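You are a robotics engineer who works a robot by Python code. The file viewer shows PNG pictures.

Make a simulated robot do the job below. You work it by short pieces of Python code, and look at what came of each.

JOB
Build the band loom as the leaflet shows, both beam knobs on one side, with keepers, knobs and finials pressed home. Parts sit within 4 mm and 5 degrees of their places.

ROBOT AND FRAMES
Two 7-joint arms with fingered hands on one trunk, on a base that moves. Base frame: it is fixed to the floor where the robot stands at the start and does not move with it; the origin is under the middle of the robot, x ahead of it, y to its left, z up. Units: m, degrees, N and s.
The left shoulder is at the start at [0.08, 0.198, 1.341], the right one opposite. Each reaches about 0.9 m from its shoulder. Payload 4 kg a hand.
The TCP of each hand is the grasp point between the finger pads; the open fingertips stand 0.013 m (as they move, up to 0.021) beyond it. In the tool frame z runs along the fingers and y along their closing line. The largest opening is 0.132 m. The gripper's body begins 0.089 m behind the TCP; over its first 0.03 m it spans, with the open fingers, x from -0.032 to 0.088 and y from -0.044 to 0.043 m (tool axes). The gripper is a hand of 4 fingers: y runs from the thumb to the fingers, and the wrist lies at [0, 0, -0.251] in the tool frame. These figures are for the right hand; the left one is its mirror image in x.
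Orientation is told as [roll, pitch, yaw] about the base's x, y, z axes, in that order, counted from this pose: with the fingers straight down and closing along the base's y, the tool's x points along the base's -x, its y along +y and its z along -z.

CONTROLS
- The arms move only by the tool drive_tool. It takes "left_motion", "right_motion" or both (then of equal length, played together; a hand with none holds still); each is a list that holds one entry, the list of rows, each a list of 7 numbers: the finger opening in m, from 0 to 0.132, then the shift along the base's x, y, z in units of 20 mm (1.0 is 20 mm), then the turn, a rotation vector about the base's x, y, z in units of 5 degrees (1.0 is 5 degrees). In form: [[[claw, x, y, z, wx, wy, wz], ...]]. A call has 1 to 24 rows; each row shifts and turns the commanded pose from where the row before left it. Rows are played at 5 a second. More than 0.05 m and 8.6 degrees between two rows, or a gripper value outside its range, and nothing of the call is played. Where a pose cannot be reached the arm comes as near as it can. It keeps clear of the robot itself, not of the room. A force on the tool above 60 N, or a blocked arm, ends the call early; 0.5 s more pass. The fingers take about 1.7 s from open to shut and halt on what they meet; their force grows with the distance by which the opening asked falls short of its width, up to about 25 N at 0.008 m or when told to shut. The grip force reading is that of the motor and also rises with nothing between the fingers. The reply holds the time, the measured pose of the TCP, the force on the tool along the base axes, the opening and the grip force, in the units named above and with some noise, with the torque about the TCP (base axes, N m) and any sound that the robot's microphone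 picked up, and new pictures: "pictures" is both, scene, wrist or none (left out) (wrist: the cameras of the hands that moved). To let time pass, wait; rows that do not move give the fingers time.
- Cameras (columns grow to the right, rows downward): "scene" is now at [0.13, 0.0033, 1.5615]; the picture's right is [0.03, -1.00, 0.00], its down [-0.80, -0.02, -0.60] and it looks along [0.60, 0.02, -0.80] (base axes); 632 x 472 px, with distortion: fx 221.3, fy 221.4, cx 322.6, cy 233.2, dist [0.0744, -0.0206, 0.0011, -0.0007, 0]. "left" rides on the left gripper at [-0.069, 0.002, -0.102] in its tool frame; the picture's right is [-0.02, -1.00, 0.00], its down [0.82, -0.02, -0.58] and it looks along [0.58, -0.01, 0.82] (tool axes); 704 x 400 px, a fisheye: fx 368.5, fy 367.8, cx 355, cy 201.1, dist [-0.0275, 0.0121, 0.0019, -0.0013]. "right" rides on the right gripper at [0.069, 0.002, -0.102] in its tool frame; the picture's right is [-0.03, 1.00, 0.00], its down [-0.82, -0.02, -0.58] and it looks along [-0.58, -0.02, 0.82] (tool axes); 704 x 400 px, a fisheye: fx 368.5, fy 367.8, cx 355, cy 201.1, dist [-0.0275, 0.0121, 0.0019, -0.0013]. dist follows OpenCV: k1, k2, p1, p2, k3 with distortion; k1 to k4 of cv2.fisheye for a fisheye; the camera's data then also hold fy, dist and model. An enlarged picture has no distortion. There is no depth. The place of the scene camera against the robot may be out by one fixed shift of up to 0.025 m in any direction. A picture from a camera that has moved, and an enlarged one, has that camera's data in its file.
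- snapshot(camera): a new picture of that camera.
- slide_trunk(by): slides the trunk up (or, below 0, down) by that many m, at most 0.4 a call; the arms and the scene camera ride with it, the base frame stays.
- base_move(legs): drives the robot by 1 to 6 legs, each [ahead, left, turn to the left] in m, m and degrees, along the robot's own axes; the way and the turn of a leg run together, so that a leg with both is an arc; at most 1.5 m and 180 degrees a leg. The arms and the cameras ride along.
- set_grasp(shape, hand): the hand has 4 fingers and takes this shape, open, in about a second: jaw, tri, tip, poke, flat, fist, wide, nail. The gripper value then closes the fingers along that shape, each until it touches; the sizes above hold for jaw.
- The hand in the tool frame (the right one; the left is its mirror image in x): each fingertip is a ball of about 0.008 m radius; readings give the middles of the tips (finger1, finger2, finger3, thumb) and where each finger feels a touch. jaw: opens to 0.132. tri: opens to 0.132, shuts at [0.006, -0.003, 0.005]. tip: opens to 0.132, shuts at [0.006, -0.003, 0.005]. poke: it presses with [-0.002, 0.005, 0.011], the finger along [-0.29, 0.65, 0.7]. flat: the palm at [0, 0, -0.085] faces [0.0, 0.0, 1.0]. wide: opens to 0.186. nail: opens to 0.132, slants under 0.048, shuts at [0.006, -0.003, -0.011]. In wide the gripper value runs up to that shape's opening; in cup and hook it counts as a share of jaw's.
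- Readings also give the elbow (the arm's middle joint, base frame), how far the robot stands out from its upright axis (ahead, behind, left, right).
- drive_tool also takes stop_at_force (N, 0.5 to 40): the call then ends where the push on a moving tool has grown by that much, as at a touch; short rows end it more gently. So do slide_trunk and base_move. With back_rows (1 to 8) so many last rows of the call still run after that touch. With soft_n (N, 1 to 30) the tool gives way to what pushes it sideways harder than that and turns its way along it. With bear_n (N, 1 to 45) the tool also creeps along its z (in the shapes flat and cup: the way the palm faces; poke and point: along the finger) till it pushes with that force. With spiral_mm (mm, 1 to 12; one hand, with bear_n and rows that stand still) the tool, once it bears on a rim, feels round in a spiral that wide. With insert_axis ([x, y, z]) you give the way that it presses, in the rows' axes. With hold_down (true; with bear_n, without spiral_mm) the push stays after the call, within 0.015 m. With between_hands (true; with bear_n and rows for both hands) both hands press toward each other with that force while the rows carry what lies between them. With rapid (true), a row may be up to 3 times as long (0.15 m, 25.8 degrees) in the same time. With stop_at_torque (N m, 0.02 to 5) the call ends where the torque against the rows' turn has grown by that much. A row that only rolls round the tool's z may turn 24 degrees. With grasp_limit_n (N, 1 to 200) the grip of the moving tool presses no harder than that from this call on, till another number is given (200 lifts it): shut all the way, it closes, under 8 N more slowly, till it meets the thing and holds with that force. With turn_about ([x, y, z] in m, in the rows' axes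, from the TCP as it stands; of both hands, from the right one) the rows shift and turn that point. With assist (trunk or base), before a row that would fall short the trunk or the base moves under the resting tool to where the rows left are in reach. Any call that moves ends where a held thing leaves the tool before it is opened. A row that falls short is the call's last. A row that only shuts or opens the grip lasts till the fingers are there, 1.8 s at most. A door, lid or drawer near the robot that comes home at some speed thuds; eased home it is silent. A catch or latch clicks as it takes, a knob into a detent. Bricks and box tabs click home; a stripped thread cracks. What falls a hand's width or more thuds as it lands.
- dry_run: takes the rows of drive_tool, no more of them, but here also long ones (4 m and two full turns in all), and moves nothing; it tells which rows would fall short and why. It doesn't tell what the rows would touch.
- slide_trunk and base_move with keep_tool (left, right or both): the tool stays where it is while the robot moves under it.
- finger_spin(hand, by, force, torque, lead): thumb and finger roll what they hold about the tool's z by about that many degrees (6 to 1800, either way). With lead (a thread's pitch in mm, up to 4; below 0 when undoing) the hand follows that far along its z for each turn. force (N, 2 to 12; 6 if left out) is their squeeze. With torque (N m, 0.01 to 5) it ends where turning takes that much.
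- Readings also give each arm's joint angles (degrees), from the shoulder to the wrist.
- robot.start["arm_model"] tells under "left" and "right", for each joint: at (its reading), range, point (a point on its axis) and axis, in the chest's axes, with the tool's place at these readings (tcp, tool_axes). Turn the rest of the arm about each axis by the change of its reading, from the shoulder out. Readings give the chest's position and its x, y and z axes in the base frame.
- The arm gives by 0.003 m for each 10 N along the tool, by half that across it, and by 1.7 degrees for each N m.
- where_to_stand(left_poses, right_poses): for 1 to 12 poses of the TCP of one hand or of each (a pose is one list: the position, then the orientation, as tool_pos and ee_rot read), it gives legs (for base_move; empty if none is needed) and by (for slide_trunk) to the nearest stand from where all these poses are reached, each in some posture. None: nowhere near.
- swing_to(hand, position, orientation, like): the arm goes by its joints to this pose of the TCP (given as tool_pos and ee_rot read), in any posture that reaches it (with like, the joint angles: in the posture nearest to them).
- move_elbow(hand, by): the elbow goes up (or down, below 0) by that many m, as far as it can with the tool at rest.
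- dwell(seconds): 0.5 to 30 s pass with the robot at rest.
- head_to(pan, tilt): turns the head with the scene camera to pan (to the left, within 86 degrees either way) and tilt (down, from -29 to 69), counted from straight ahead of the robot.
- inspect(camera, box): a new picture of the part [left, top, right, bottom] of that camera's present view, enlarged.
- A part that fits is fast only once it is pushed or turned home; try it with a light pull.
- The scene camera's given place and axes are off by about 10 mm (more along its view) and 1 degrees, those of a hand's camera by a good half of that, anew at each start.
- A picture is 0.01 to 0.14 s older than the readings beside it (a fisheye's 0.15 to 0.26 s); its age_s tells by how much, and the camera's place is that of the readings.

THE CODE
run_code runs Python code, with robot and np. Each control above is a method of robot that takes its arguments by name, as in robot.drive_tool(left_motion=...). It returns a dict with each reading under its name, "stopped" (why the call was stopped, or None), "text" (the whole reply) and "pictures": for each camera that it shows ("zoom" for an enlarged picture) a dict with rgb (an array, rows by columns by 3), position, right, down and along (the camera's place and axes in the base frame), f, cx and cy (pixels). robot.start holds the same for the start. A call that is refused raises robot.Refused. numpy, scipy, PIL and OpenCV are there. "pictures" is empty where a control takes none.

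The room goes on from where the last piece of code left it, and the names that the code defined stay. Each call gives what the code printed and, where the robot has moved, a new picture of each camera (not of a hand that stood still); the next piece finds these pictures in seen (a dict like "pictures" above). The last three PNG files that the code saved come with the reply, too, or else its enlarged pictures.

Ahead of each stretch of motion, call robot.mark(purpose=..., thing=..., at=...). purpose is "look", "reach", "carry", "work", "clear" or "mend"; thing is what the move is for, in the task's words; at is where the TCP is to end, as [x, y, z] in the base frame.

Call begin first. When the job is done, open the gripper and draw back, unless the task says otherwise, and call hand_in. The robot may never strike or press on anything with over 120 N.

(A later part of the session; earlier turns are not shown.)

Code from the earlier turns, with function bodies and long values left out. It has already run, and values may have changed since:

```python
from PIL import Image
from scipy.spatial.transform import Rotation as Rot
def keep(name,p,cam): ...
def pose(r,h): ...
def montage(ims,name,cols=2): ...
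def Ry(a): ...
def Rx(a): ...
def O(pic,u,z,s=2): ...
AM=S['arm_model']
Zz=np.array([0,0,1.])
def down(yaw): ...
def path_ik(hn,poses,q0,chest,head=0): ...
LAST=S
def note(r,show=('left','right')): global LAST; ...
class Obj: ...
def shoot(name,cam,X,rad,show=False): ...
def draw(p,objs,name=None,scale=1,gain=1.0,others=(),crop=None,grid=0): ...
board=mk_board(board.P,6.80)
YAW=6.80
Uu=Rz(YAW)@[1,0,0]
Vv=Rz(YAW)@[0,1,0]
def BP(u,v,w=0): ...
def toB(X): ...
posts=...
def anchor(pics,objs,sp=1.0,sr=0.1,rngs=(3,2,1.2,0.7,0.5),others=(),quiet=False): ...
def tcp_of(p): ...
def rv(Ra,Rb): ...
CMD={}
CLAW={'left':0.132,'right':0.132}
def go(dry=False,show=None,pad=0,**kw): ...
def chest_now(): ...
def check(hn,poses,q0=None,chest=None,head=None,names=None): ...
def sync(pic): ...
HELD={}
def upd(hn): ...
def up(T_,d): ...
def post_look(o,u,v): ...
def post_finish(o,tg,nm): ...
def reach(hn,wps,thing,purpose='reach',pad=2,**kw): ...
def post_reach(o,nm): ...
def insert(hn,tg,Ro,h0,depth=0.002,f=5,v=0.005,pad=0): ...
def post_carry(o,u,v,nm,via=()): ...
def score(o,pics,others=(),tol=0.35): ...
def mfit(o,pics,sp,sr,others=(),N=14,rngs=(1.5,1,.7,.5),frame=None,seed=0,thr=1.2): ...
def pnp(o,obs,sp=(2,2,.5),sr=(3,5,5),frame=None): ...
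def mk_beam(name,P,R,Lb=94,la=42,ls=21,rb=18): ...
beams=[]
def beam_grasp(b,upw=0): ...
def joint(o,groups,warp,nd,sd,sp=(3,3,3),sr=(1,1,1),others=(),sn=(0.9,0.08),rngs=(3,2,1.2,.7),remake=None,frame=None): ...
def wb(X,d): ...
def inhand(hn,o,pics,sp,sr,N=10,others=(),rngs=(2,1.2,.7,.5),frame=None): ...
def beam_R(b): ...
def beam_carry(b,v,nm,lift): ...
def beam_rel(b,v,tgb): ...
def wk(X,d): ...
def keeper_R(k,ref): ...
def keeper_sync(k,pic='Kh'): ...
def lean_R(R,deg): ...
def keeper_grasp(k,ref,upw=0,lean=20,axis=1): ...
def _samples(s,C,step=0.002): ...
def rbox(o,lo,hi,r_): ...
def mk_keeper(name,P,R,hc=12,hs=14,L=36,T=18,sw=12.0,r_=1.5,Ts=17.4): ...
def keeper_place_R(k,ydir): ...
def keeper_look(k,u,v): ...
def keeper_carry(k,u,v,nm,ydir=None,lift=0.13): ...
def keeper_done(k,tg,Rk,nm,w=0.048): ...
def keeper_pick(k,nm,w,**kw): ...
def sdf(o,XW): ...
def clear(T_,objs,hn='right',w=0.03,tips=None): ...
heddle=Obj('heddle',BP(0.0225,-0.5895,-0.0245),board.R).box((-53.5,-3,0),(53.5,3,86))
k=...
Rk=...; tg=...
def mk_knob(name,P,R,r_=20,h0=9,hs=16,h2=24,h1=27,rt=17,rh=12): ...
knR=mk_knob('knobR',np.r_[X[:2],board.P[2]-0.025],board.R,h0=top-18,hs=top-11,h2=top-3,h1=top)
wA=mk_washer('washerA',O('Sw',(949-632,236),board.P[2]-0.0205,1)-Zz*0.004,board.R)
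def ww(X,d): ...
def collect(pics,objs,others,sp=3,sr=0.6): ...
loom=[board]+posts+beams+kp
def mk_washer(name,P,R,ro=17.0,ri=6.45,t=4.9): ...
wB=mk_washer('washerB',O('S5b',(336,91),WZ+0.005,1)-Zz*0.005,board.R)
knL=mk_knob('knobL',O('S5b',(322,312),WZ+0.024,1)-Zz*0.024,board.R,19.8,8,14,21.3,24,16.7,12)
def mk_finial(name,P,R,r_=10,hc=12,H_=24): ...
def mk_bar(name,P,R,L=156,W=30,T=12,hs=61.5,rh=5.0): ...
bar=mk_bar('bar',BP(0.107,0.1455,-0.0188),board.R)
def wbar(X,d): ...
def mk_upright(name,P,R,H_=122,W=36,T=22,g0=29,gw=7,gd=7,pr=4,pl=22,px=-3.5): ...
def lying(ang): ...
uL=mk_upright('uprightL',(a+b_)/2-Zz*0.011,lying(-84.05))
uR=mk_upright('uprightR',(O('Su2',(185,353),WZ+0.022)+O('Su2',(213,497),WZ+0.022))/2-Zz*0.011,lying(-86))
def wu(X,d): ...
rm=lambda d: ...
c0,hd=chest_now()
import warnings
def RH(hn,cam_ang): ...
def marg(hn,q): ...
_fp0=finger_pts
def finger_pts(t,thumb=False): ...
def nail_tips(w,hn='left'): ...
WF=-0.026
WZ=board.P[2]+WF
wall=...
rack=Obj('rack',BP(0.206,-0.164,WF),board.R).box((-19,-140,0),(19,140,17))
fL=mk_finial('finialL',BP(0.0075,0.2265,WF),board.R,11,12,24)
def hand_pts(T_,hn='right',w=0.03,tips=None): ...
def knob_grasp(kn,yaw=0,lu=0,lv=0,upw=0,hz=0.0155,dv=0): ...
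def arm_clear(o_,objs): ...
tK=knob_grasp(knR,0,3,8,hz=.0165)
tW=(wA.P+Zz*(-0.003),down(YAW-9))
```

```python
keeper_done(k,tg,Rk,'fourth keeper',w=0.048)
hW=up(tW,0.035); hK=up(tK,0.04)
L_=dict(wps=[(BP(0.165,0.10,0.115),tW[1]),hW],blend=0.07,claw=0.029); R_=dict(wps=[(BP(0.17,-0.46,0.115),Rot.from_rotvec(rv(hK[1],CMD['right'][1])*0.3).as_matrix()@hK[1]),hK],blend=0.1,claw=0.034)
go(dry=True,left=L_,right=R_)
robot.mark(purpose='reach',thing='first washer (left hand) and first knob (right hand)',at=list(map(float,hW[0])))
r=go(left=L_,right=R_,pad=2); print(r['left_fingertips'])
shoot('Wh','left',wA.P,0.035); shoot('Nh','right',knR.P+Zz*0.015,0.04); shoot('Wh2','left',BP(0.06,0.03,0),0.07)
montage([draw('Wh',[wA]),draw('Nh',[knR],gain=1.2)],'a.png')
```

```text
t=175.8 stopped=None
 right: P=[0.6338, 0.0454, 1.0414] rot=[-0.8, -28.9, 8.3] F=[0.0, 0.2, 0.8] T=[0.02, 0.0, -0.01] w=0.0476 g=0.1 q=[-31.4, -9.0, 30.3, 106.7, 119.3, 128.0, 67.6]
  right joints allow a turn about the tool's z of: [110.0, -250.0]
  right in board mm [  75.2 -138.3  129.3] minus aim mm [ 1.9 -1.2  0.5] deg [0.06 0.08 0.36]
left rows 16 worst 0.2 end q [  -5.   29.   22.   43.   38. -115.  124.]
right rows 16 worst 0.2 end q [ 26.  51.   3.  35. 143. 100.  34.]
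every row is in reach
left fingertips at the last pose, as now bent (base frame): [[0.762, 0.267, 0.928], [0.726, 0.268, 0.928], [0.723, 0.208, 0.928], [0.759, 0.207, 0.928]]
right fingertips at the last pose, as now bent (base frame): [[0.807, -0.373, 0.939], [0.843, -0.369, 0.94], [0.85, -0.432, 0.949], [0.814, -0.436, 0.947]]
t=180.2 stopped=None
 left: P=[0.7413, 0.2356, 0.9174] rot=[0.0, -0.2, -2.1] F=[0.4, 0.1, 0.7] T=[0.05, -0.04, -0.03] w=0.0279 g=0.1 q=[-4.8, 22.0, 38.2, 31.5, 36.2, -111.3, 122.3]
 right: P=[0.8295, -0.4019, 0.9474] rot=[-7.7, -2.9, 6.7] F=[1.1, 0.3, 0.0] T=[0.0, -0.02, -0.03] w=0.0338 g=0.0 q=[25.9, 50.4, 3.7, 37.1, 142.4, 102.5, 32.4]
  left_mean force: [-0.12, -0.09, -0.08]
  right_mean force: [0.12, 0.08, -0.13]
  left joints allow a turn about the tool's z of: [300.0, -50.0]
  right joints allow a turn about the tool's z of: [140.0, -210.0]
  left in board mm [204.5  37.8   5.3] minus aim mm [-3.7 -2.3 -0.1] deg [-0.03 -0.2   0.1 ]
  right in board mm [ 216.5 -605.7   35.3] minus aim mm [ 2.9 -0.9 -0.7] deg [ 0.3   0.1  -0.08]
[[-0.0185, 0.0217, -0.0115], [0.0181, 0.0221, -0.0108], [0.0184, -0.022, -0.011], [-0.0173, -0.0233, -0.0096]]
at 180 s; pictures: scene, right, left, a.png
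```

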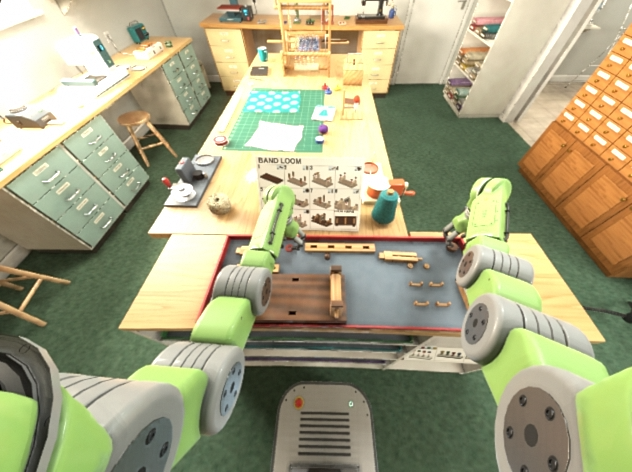

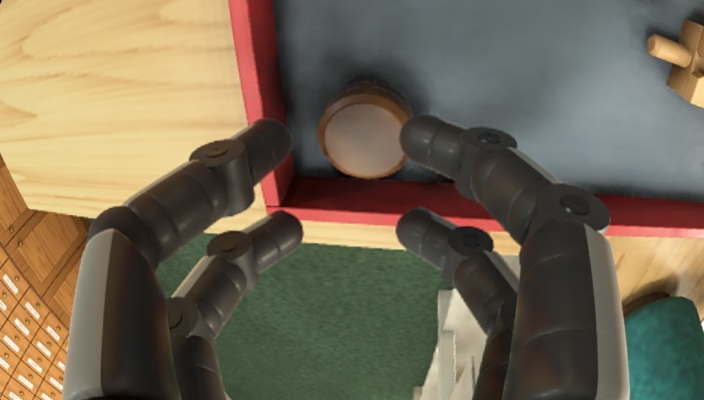

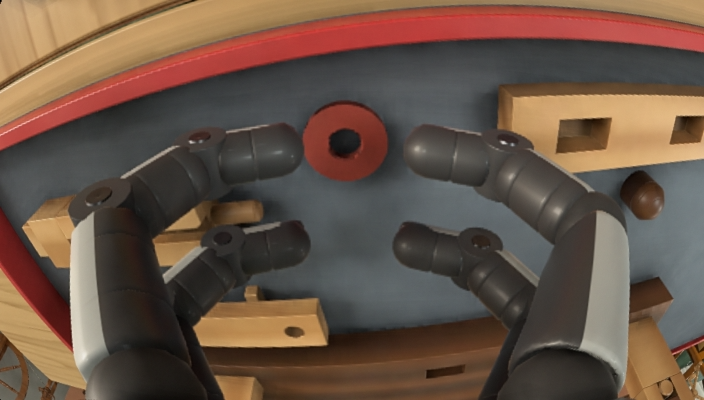

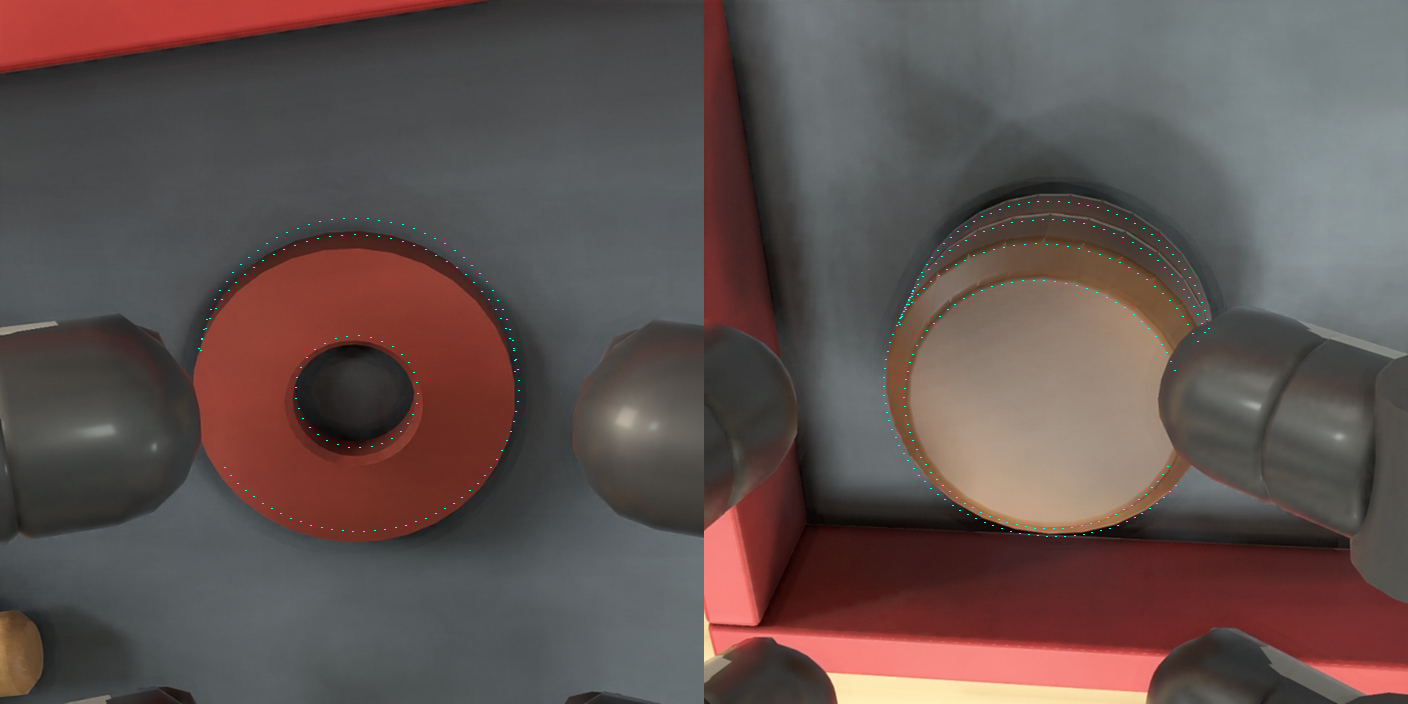

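```python
def mk_washer(name,P,R,ro=17.0,ri=6.4,t=5):
    o=Obj(name,P,R); o.cyl(ro,0,t,sil=False); o.circle(ri,t-0.7); o.cyls=[((ro-.3)/1000,0.0003,(t-1.2)/1000,np.zeros(2))]; return o
for q in(wA,wB): m_=mk_washer('w',q.P,q.R); q.cyls,q.circ=m_.cyls,m_.circ
anchor(['Wh'],[wA],sp=1.5); sync('Wh'); anchor(['Nh'],[knR],sp=1.5,rngs=(1.5,1,.7,.5)); sync('Nh')
montage([draw('Wh',[wA]),draw('Nh',[knR],gain=1.2)],'a.png')
robot.mark(purpose='reach',thing='first washer',at=list(map(float,tW[0])))
r=go(left=dict(wps=[up(tW,0.012),up(tW,-0.003)],blend=0.005,vmax=0.007,ramp=1),stop_at_force=3)
print(r['left_fingertips'],(pose(r,'left')[0]-wA.P)@board.R*1000)
```

```text
anchor ('left', 180.2) board axes mm [ 1.25 -0.45  0.01] deg [-0.   -0.01  0.  ] n 93 med 0.03
 sync left true-cmd mm [-2.3  -2.79  1.05] deg [ 0.04 -0.26  0.14]
anchor ('right', 180.2) board axes mm [ 0.98 -0.5  -0.57] deg [-0.01 -0.01 -0.  ] n 153 med 0.1
 sync right true-cmd mm [ 2.15 -2.55 -0.98] deg [ 0.34  0.05 -0.1 ]
t=182.5 stopped=stopped in row 7 (left hand): the force on the tool changed by as much as was asked; the commanded pose now lies on the row's line, as far along as the tool got
 left: P=[0.7461, 0.24, 0.8838] rot=[0.1, -0.1, -2.6] F=[0.1, -0.8, 1.5] T=[-0.03, -0.02, 0.02] w=0.0283 g=0.2 q=[-4.3, 26.4, 30.7, 29.5, 32.8, -104.5, 118.0]
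  left_touch: [None, None, None, [-0.0177, -0.0213, -0.0026]]
  left joints allow a turn about the tool's z of: [290.0, -60.0]
  stopped in row 7 (left hand): the force on the tool changed by as much as was asked; the commanded pose now lies on the row's line, as far along as the tool got
  left in board mm [209.8  41.6 -28.3] minus aim mm [1.6 1.5 4.3] deg [ 0.08 -0.11 -0.4 ]
[[-0.0185, 0.0217, -0.0115], [0.0181, 0.0221, -0.0108], [0.0184, -0.022, -0.011], [-0.0178, -0.0226, -0.0106]] [ 1.6238  1.4721 -1.6608]
at 183 s; pictures: scene, left, a.png
```

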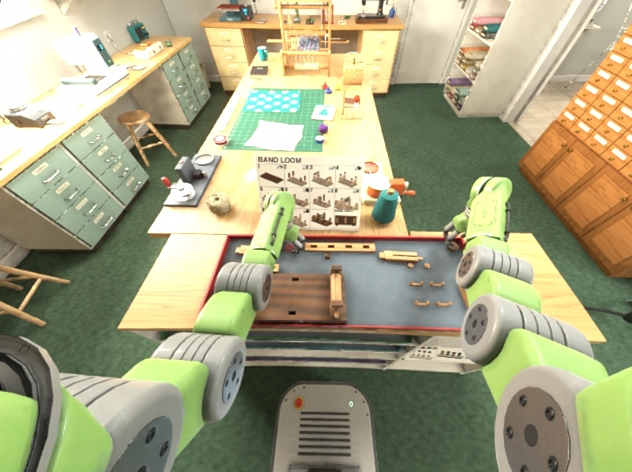

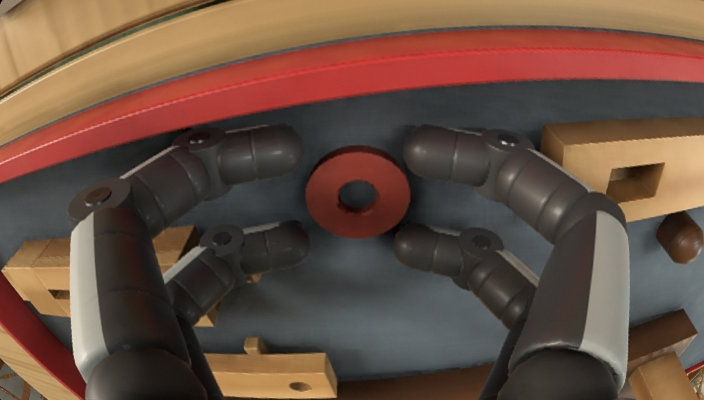

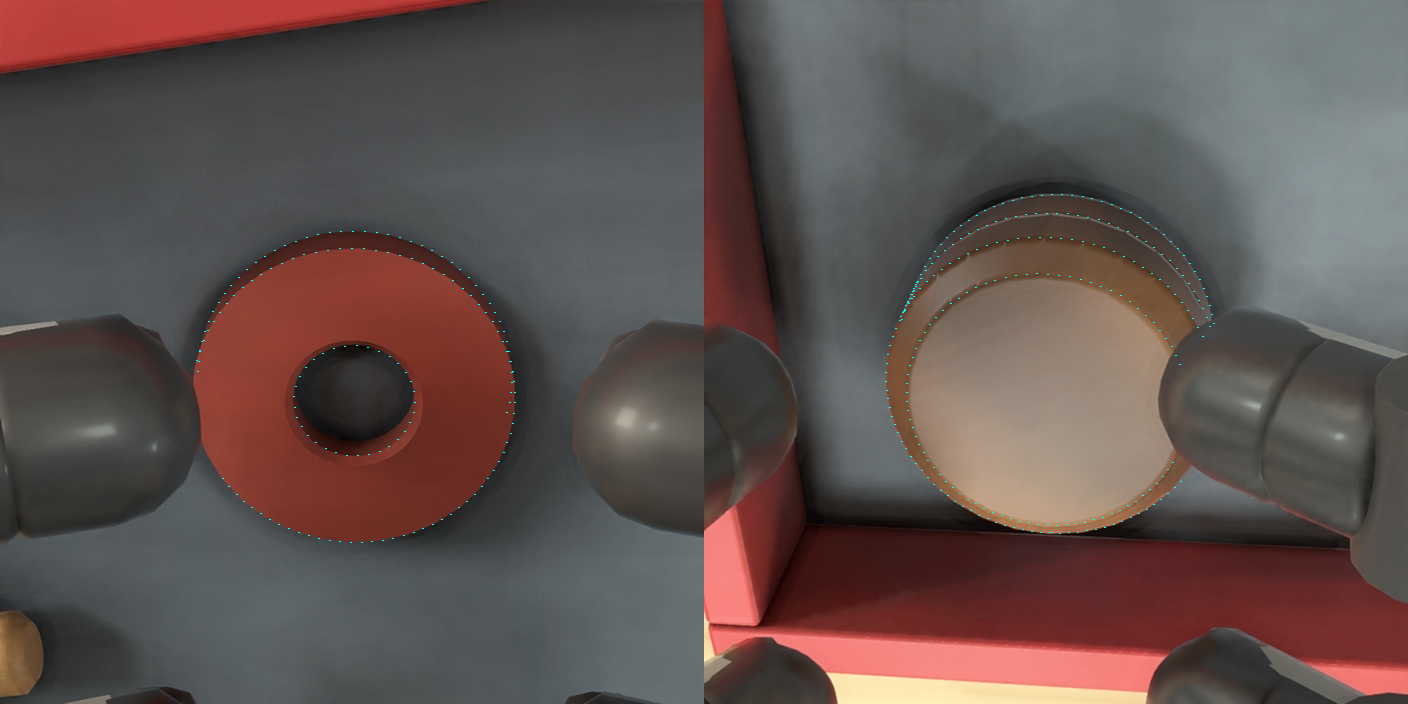

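```python
shoot('Wh','left',wA.P,0.03); anchor(['Wh'],[wA],sp=1.5); P,R=tcp_of('Wh'); print('washer in tool mm',np.round((wA.P-P)@R*1000,1))
r=robot.drive_tool(left_motion=[[[0,0,0,0,0,0,0]]*6],grasp_limit_n=5,bear_n=3); note(r,('left',)); print(r['left_fingertips']); CLAW['left']=0.0; CMD['left']=pose(r,'left')
shoot('Wh','left',wA.P,0.03); draw('Wh',[wA],'a.png')
```

```text
anchor ('left', 182.5) board axes mm [-0.73  0.27  0.35] deg [ 0.    0.01 -0.  ] n 98 med 0.02
washer in tool mm [ 1.5 -1.8  0.1]
t=184.7 stopped=None
 left: P=[0.7447, 0.2407, 0.8838] rot=[0.1, -0.1, -2.5] F=[0.1, 0.5, 2.2] T=[0.0, 0.03, 0.02] w=0.0128 g=5.0 q=[-4.3, 26.3, 30.8, 29.6, 32.8, -104.5, 118.0]
  left_mean force: [0.46, 0.4, 3.09]
  left_touch: [[-0.0145, 0.0092, -0.0043], [0.0139, 0.0082, -0.0048], [0.014, -0.0096, -0.0041], [-0.013, -0.01, -0.0046]]
  right_mean force: [0.06, 0.02, 0.41]
  left joints allow a turn about the tool's z of: [290.0, -60.0]
[[-0.0175, 0.014, -0.0106], [0.0185, 0.0132, -0.0109], [0.0175, -0.0152, -0.0112], [-0.018, -0.0144, -0.0109]]
at 185 s; pictures: scene, left, a.png
```

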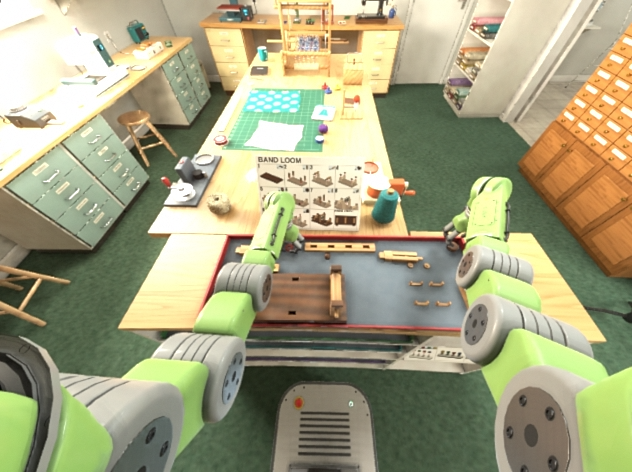

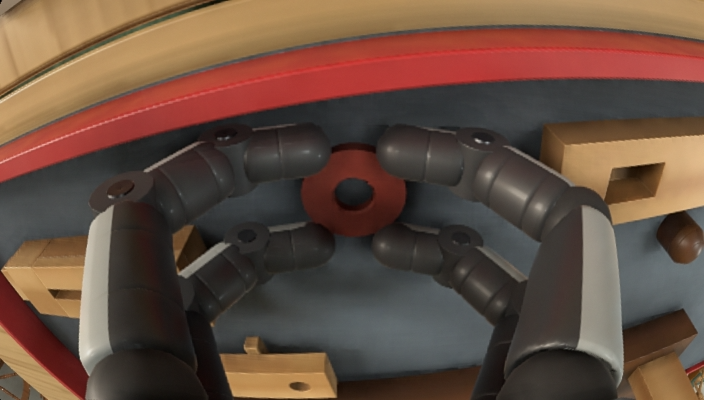

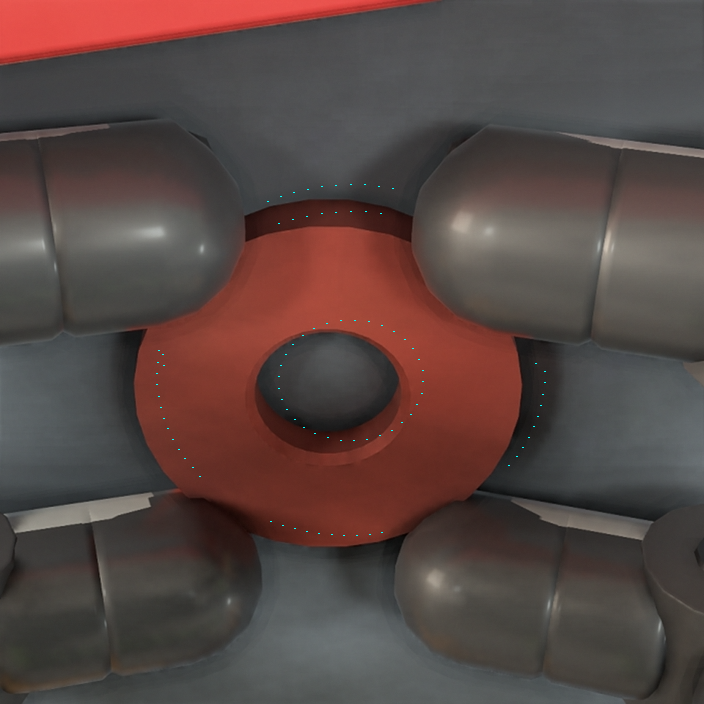

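```python
inhand('left',wA,['Wh'],(1.5,1.5,1.5),(.3,.3,0),N=6)
robot.mark(purpose='carry',thing='first washer (left hand); the right hand grips the first knob',at=list(map(float,CMD['left'][0]+Zz*0.06)))
P,R=CMD['left']; Lp=[(P+Zz*d,R) for d in(0.008,0.016,0.024,0.034,0.046,0.056,0.062)]
r=go(left=dict(poses=Lp),right=dict(wps=[up(tK,0.025),tK],blend=0.005,vmax=0.009,ramp=1),pad=1,stop_at_force=5)
shoot('Wh','left',CMD['left'][0]-Zz*0.002,0.03); upd('left'); inhand('left',wA,['Wh'],(1,1,1.5),(2,2,0),N=6); print(np.degrees(np.arccos(-HELD['left'][2][2,2])),r['left_fingertips'])
shoot('Nh','right',knR.P+Zz*0.015,0.04); montage([draw('Wh',[wA]),draw('Nh',[knR],gain=1.2)],'a.png')
```

```text
score 0.926 mm [-0.35  2.01 -1.65] deg [-0.15 -0.1   0.  ]
   score 0.926 mm [-0.28  2.   -1.53] deg [0.1  0.01 0.  ]
   score 0.924 mm [-0.2   1.99 -1.43] deg [-0.01 -0.04  0.  ]
 in hand mm [ 0.6  -0.43 -0.01]
t=187.8 stopped=None
 left: P=[0.7447, 0.2413, 0.9438] rot=[0.1, 0.1, -2.6] F=[-0.2, 0.5, 0.8] T=[0.01, 0.0, 0.03] w=0.0123 g=4.6 q=[-4.3, 22.2, 42.0, 30.3, 38.4, -115.7, 123.6]
 right: P=[0.8261, -0.3998, 0.9086] rot=[-8.1, -2.8, 6.7] F=[-0.1, 0.5, -1.5] T=[0.06, 0.01, -0.02] w=0.0338 g=0.0 q=[25.6, 53.4, -1.7, 31.8, 146.3, 92.4, 38.0]
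  left_touch: [[-0.0135, 0.0094, -0.0039], [0.0142, 0.0082, -0.0055], [0.014, -0.0104, -0.0032], [-0.0141, -0.0101, -0.0056]]
  left joints allow a turn about the tool's z of: [300.0, -50.0]
  right joints allow a turn about the tool's z of: [130.0, -210.0]
  left in board mm [208.5  43.   31.7] minus aim mm [ 0.1  0.6 -2. ] deg [ 0.03  0.2  -0.1 ]
  right in board mm [ 213.3 -603.2   -3.5] minus aim mm [-0.2  1.6  0.5] deg [-0.1   0.2  -0.11]
   score 0.866 mm [ 0.13 -0.26 -0.44] deg [ 0.1 -0.1  0. ]
   score 0.678 mm [-0.03 -0.23 -0.66] deg [0.52 0.1  0.  ]
   score 0.605 mm [ 0.21 -0.28 -0.34] deg [-0.54 -0.2   0.  ]
 in hand mm [ 0.44 -0.66  0.43]
0.15909899466067232 [[-0.0175, 0.014, -0.0106], [0.0185, 0.0132, -0.0109], [0.0177, -0.0148, -0.0094], [-0.0186, -0.0152, -0.0105]]
at 188 s; pictures: scene, right, left, a.png
```

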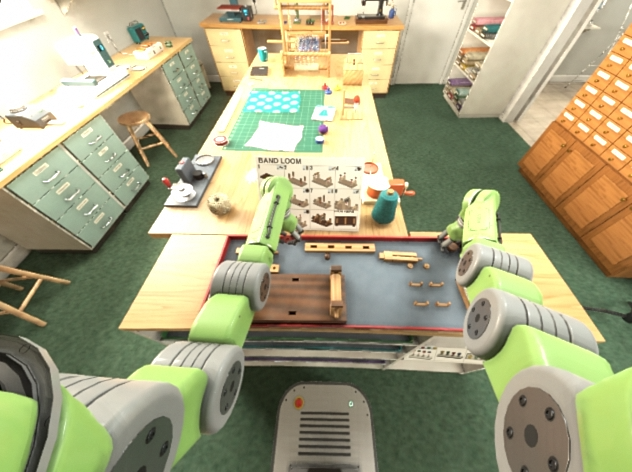

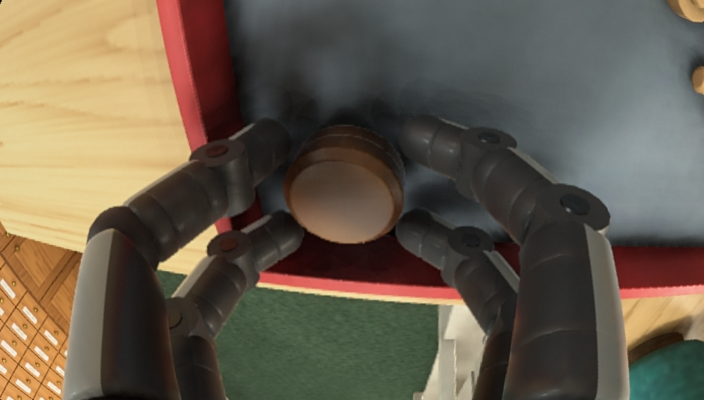

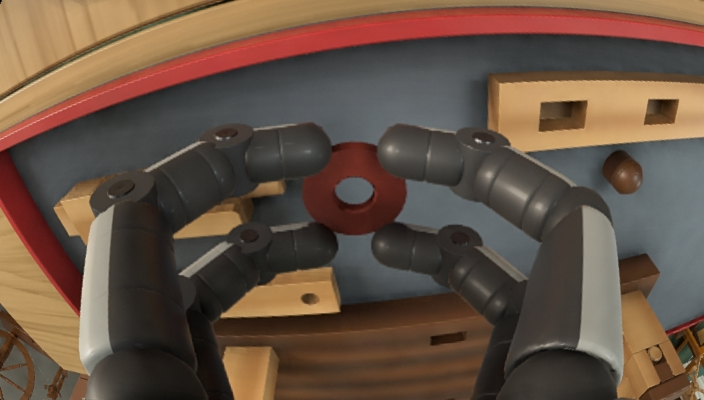

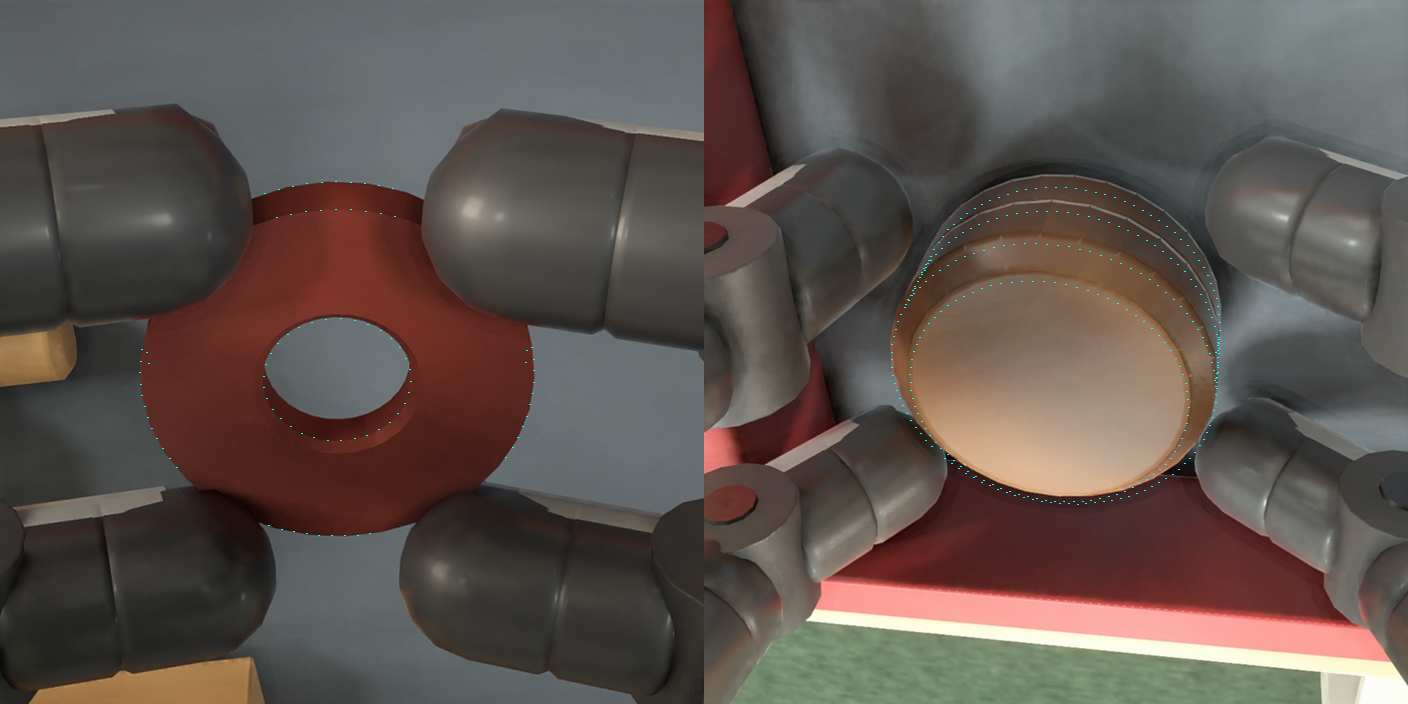

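```python
for c in ['scene','left','right']:
    p=robot.snapshot(camera=c)['pictures'][c]; keep('now_'+c,p,c); Image.fromarray(p['rgb']).resize((p['rgb'].shape[1]*3//2,p['rgb'].shape[0]*3//2)).save('now_'+c+'.png')
print({k:v for k,v in LAST.items() if k not in('pictures','text')})
```

```text
{'stopped': None, 'time_s': 187.8, 'left_tool_pos': [0.7447, 0.2413, 0.9438], 'left_ee_rot': [0.1, 0.1, -2.6], 'left_force': [-0.2, 0.5, 0.8], 'left_ft_torque': [0.01, 0.0, 0.03], 'left_gripper_width': 0.0123, 'left_grip_force': 4.6, 'left_shape': 'nail', 'left_fingertips': [[-0.0175, 0.014, -0.0106], [0.0185, 0.0132, -0.0109], [0.0177, -0.0148, -0.0094], [-0.0186, -0.0152, -0.0105]], 'left_touch': [[-0.0135, 0.0094, -0.0039], [0.0142, 0.0082, -0.0055], [0.014, -0.0104, -0.0032], [-0.0141, -0.0101, -0.0056]], 'left_joint angles': [-4.3, 22.2, 42.0, 30.3, 38.4, -115.7, 123.6], 'left_elbow': [0.432, 0.2267, 1.2086], 'right_tool_pos': [0.8261, -0.3998, 0.9086], 'right_ee_rot': [-8.1, -2.8, 6.7], 'right_force': [-0.1, 0.5, -1.5], 'right_ft_torque': [0.06, 0.01, -0.02], 'right_gripper_width': 0.0338, 'right_grip_force': 0.0, 'right_shape': 'jaw', 'right_fingertips': [[0.0177, 0.0251, 0.0054], [-0.0178, 0.0248, 0.0048], [-0.0182, -0.0248, 0.0055], [0.0181, -0.0251, 0.005]], 'right_joint angles': [25.6, 53.4, -1.7, 31.8, 146.3, 92.4, 38.0], 'right_elbow': [0.5219, -0.2675, 1.2284], "left joints allow a turn about the tool's z of": [300.0, -50.0], "right joints allow a turn about the tool's z of": [130.0, -210.0], 'trunk travel left (down, up)': [-0.815, 0.025], 'robot x, y, heading': [0.1483, 0.0126, 6.5], 'stands out': [0.715, 0.275, 0.275, 0.547], 'chest position': [0.1522, 0.0124, 1.4061], 'chest axes': [[0.9933, 0.1153, -0.0034], [-0.1153, 0.9933, 0.001], [0.0035, -0.0006, 1.0]], 'head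 pan, tilt': [1.5, 53.0]}
at 188 s; pictures: now_scene.png, now_left.png, now_right.png
```

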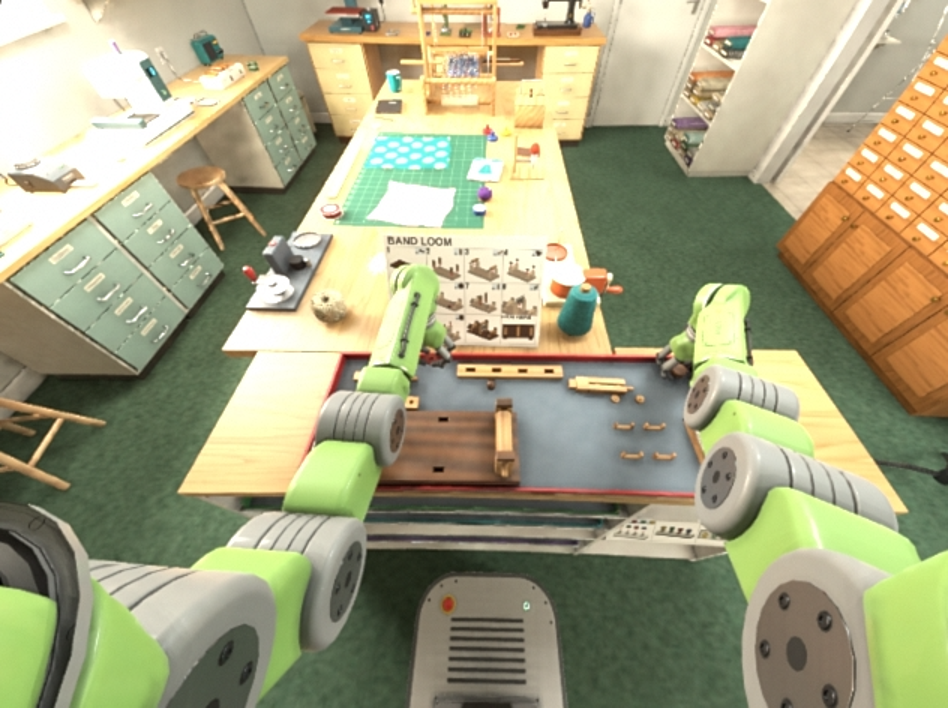

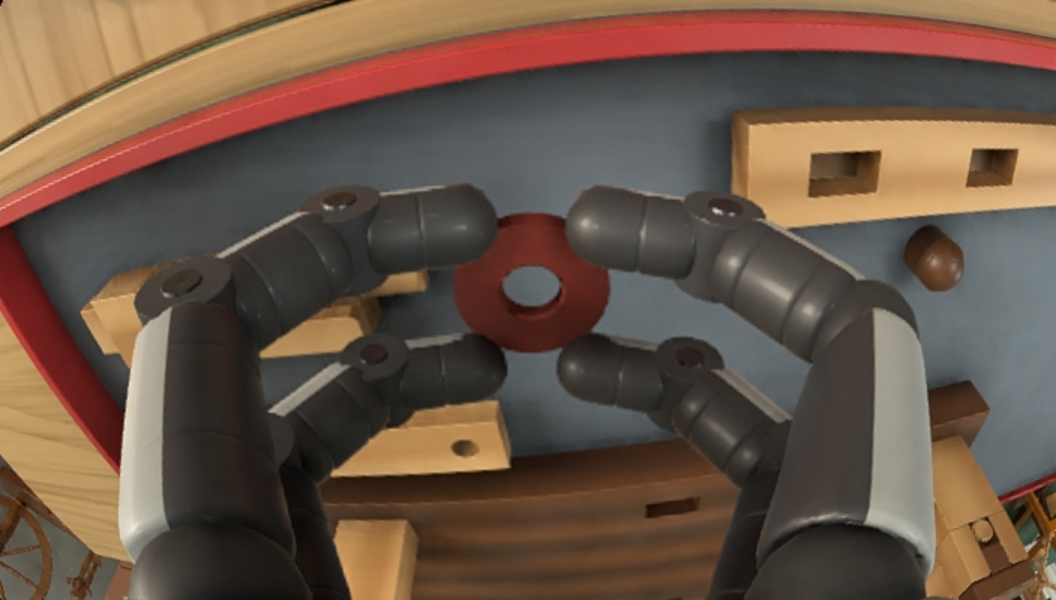

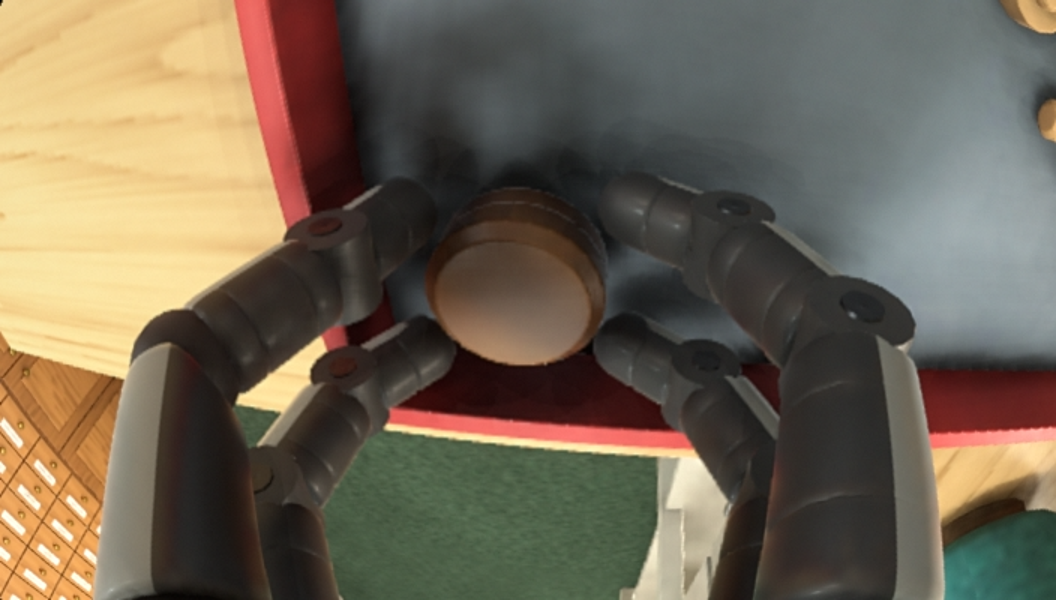

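```python
robot.mark(purpose='reach',thing='knob',at=list(map(float,CMD['right'][0])))
r=go(right=dict(poses=[CMD['right']]*4,claw=0.0),grasp_limit_n=12)
print(r['right_fingertips'],r.get('right_touch'))
shoot('knR_g','right',knR.P+Zz*0.015,0.04)
draw('knR_g',[knR],'a.png',gain=1.8)
```

```text
t=189.3 stopped=None
 right: P=[0.8263, -0.3998, 0.9087] rot=[-8.1, -2.8, 6.7] F=[0.6, 0.0, -1.1] T=[0.0, 0.03, -0.03] w=0.021 g=11.8 q=[25.6, 53.5, -1.8, 31.8, 146.3, 92.3, 38.0]
  left_mean force: [-0.03, -0.21, -0.07]
  left_touch: [[-0.0142, 0.0091, -0.0041], [0.0148, 0.008, -0.0051], [0.0149, -0.0105, -0.0027], [-0.0144, -0.0098, -0.0051]]
  right_mean force: [0.07, -0.14, -0.02]
  right_touch: [[0.0157, 0.0128, 0.0035], [-0.0152, 0.0131, 0.004], [-0.0152, -0.0142, 0.0032], [0.0152, -0.0122, 0.0035]]
  right joints allow a turn about the tool's z of: [130.0, -210.0]
  right in board mm [ 213.5 -603.2   -3.4] minus aim mm [-0.   1.6  0.6] deg [-0.1   0.2  -0.11]
[[0.0174, 0.0161, 0.0046], [-0.0181, 0.0168, 0.0037], [-0.0174, -0.0168, 0.0041], [0.0192, -0.0165, 0.0046]] [[0.0157, 0.0128, 0.0035], [-0.0152, 0.0131, 0.004], [-0.0152, -0.0142, 0.0032], [0.0152, -0.0122, 0.0035]]
at 189 s; pictures: scene, right, a.png
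```

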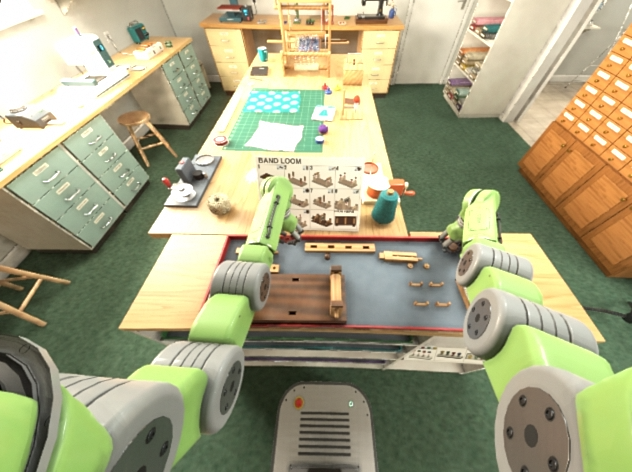

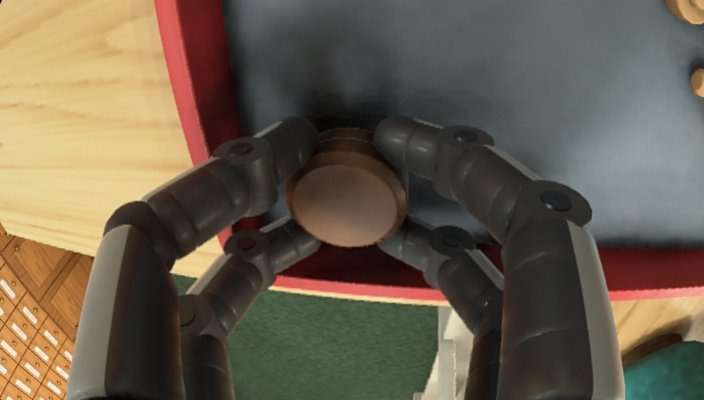

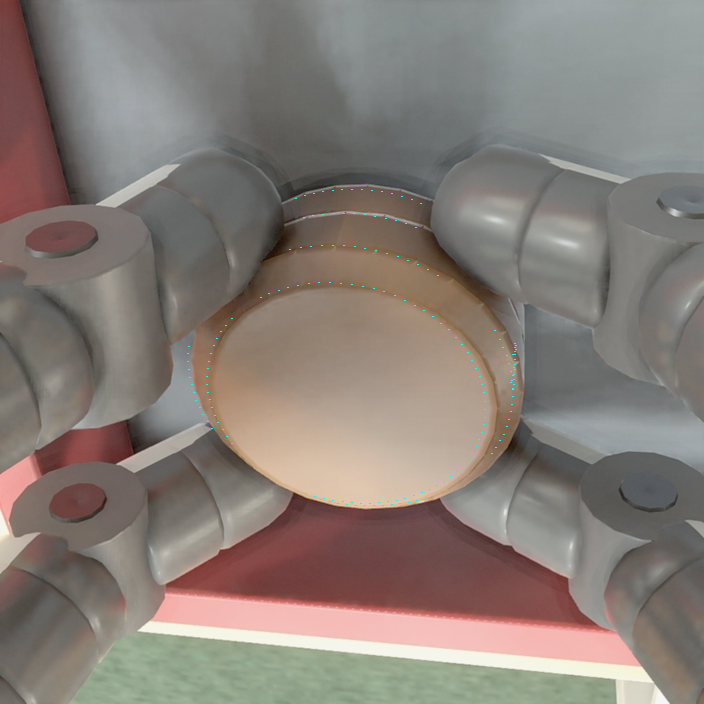

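```python
inhand('right',knR,['knR_g'],(1.5,1.5,1),(2,2,0.01),N=8)
draw('knR_g',[knR],'a.png',gain=1.8)
o,p_,r_=HELD['right']; print('knob axis in tool',r_[:,2], 'tilt',np.degrees(np.arccos(abs(r_[2,2]))))
print('knob',np.round(toB(knR.P)*1000,1))
for b in beams: print(b.name,np.round(toB(b.P)*1000,2),np.round(board.R.T@b.R[:,2],4),[np.round(np.array(c[:3])*1000,1) for c in b.cyls])
for b in posts: print(b.name,np.round(toB(b.P)*1000,2))
print([o.name for o in loom])
print(AM['left']['range'],AM['right']['range'])
c0_,hd=chest_now(); print(np.round(toB(c0_)*1000),hd)
```

```text
score 0.749 mm [ 0.05 -0.19  0.6 ] deg [-0.98  0.91 -0.  ]
   score 0.748 mm [ 0.07 -0.2   0.6 ] deg [-0.99  0.84  0.  ]
   score 0.746 mm [-0.08 -0.14  0.71] deg [-0.85  1.03 -0.01]
 in hand mm [ 0.79  2.02 20.25]
knob axis in tool [-0.0682 -0.122  -0.9902] tilt 8.032466939074757
knob [ 213.8 -605.6  -24.4]
beam1 [  0. 140.  56.] [ 1.     -0.0002 -0.    ] [array([ 16.1, -45.9,  45.9]), array([  6. , -86.9, -46.9]), array([ 6. , 46.9, 67.6])]
beam2 [  -0. -140.   56.] [ 1.     -0.0002 -0.    ] [array([ 16., -46.,  46.]), array([  6., -87., -47.]), array([ 6. , 47. , 67.6])]
post1 [ 58. 140.   0.]
post2 [-58. 140.   0.]
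post3 [  58. -140.    0.]
post4 [ -58. -140.    0.]
['board', 'post1', 'post2', 'post3', 'post4', 'beam1', 'beam2', 'k1', 'k2', 'k3', 'k4']
[[-107.0, 107.0], [-66.0, 124.0], [-26.0, 95.0], [2.0, 147.0], [-164.0, 164.0], [-164.0, 164.0], [-172.0, 172.0]] [[-107.0, 107.0], [-66.0, 124.0], [-26.0, 95.0], [2.0, 147.0], [-164.0, 164.0], [-164.0, 164.0], [-172.0, 172.0]]
[-407. -114.  494.] 6.62113180363862
at 189 s; pictures: a.png
```

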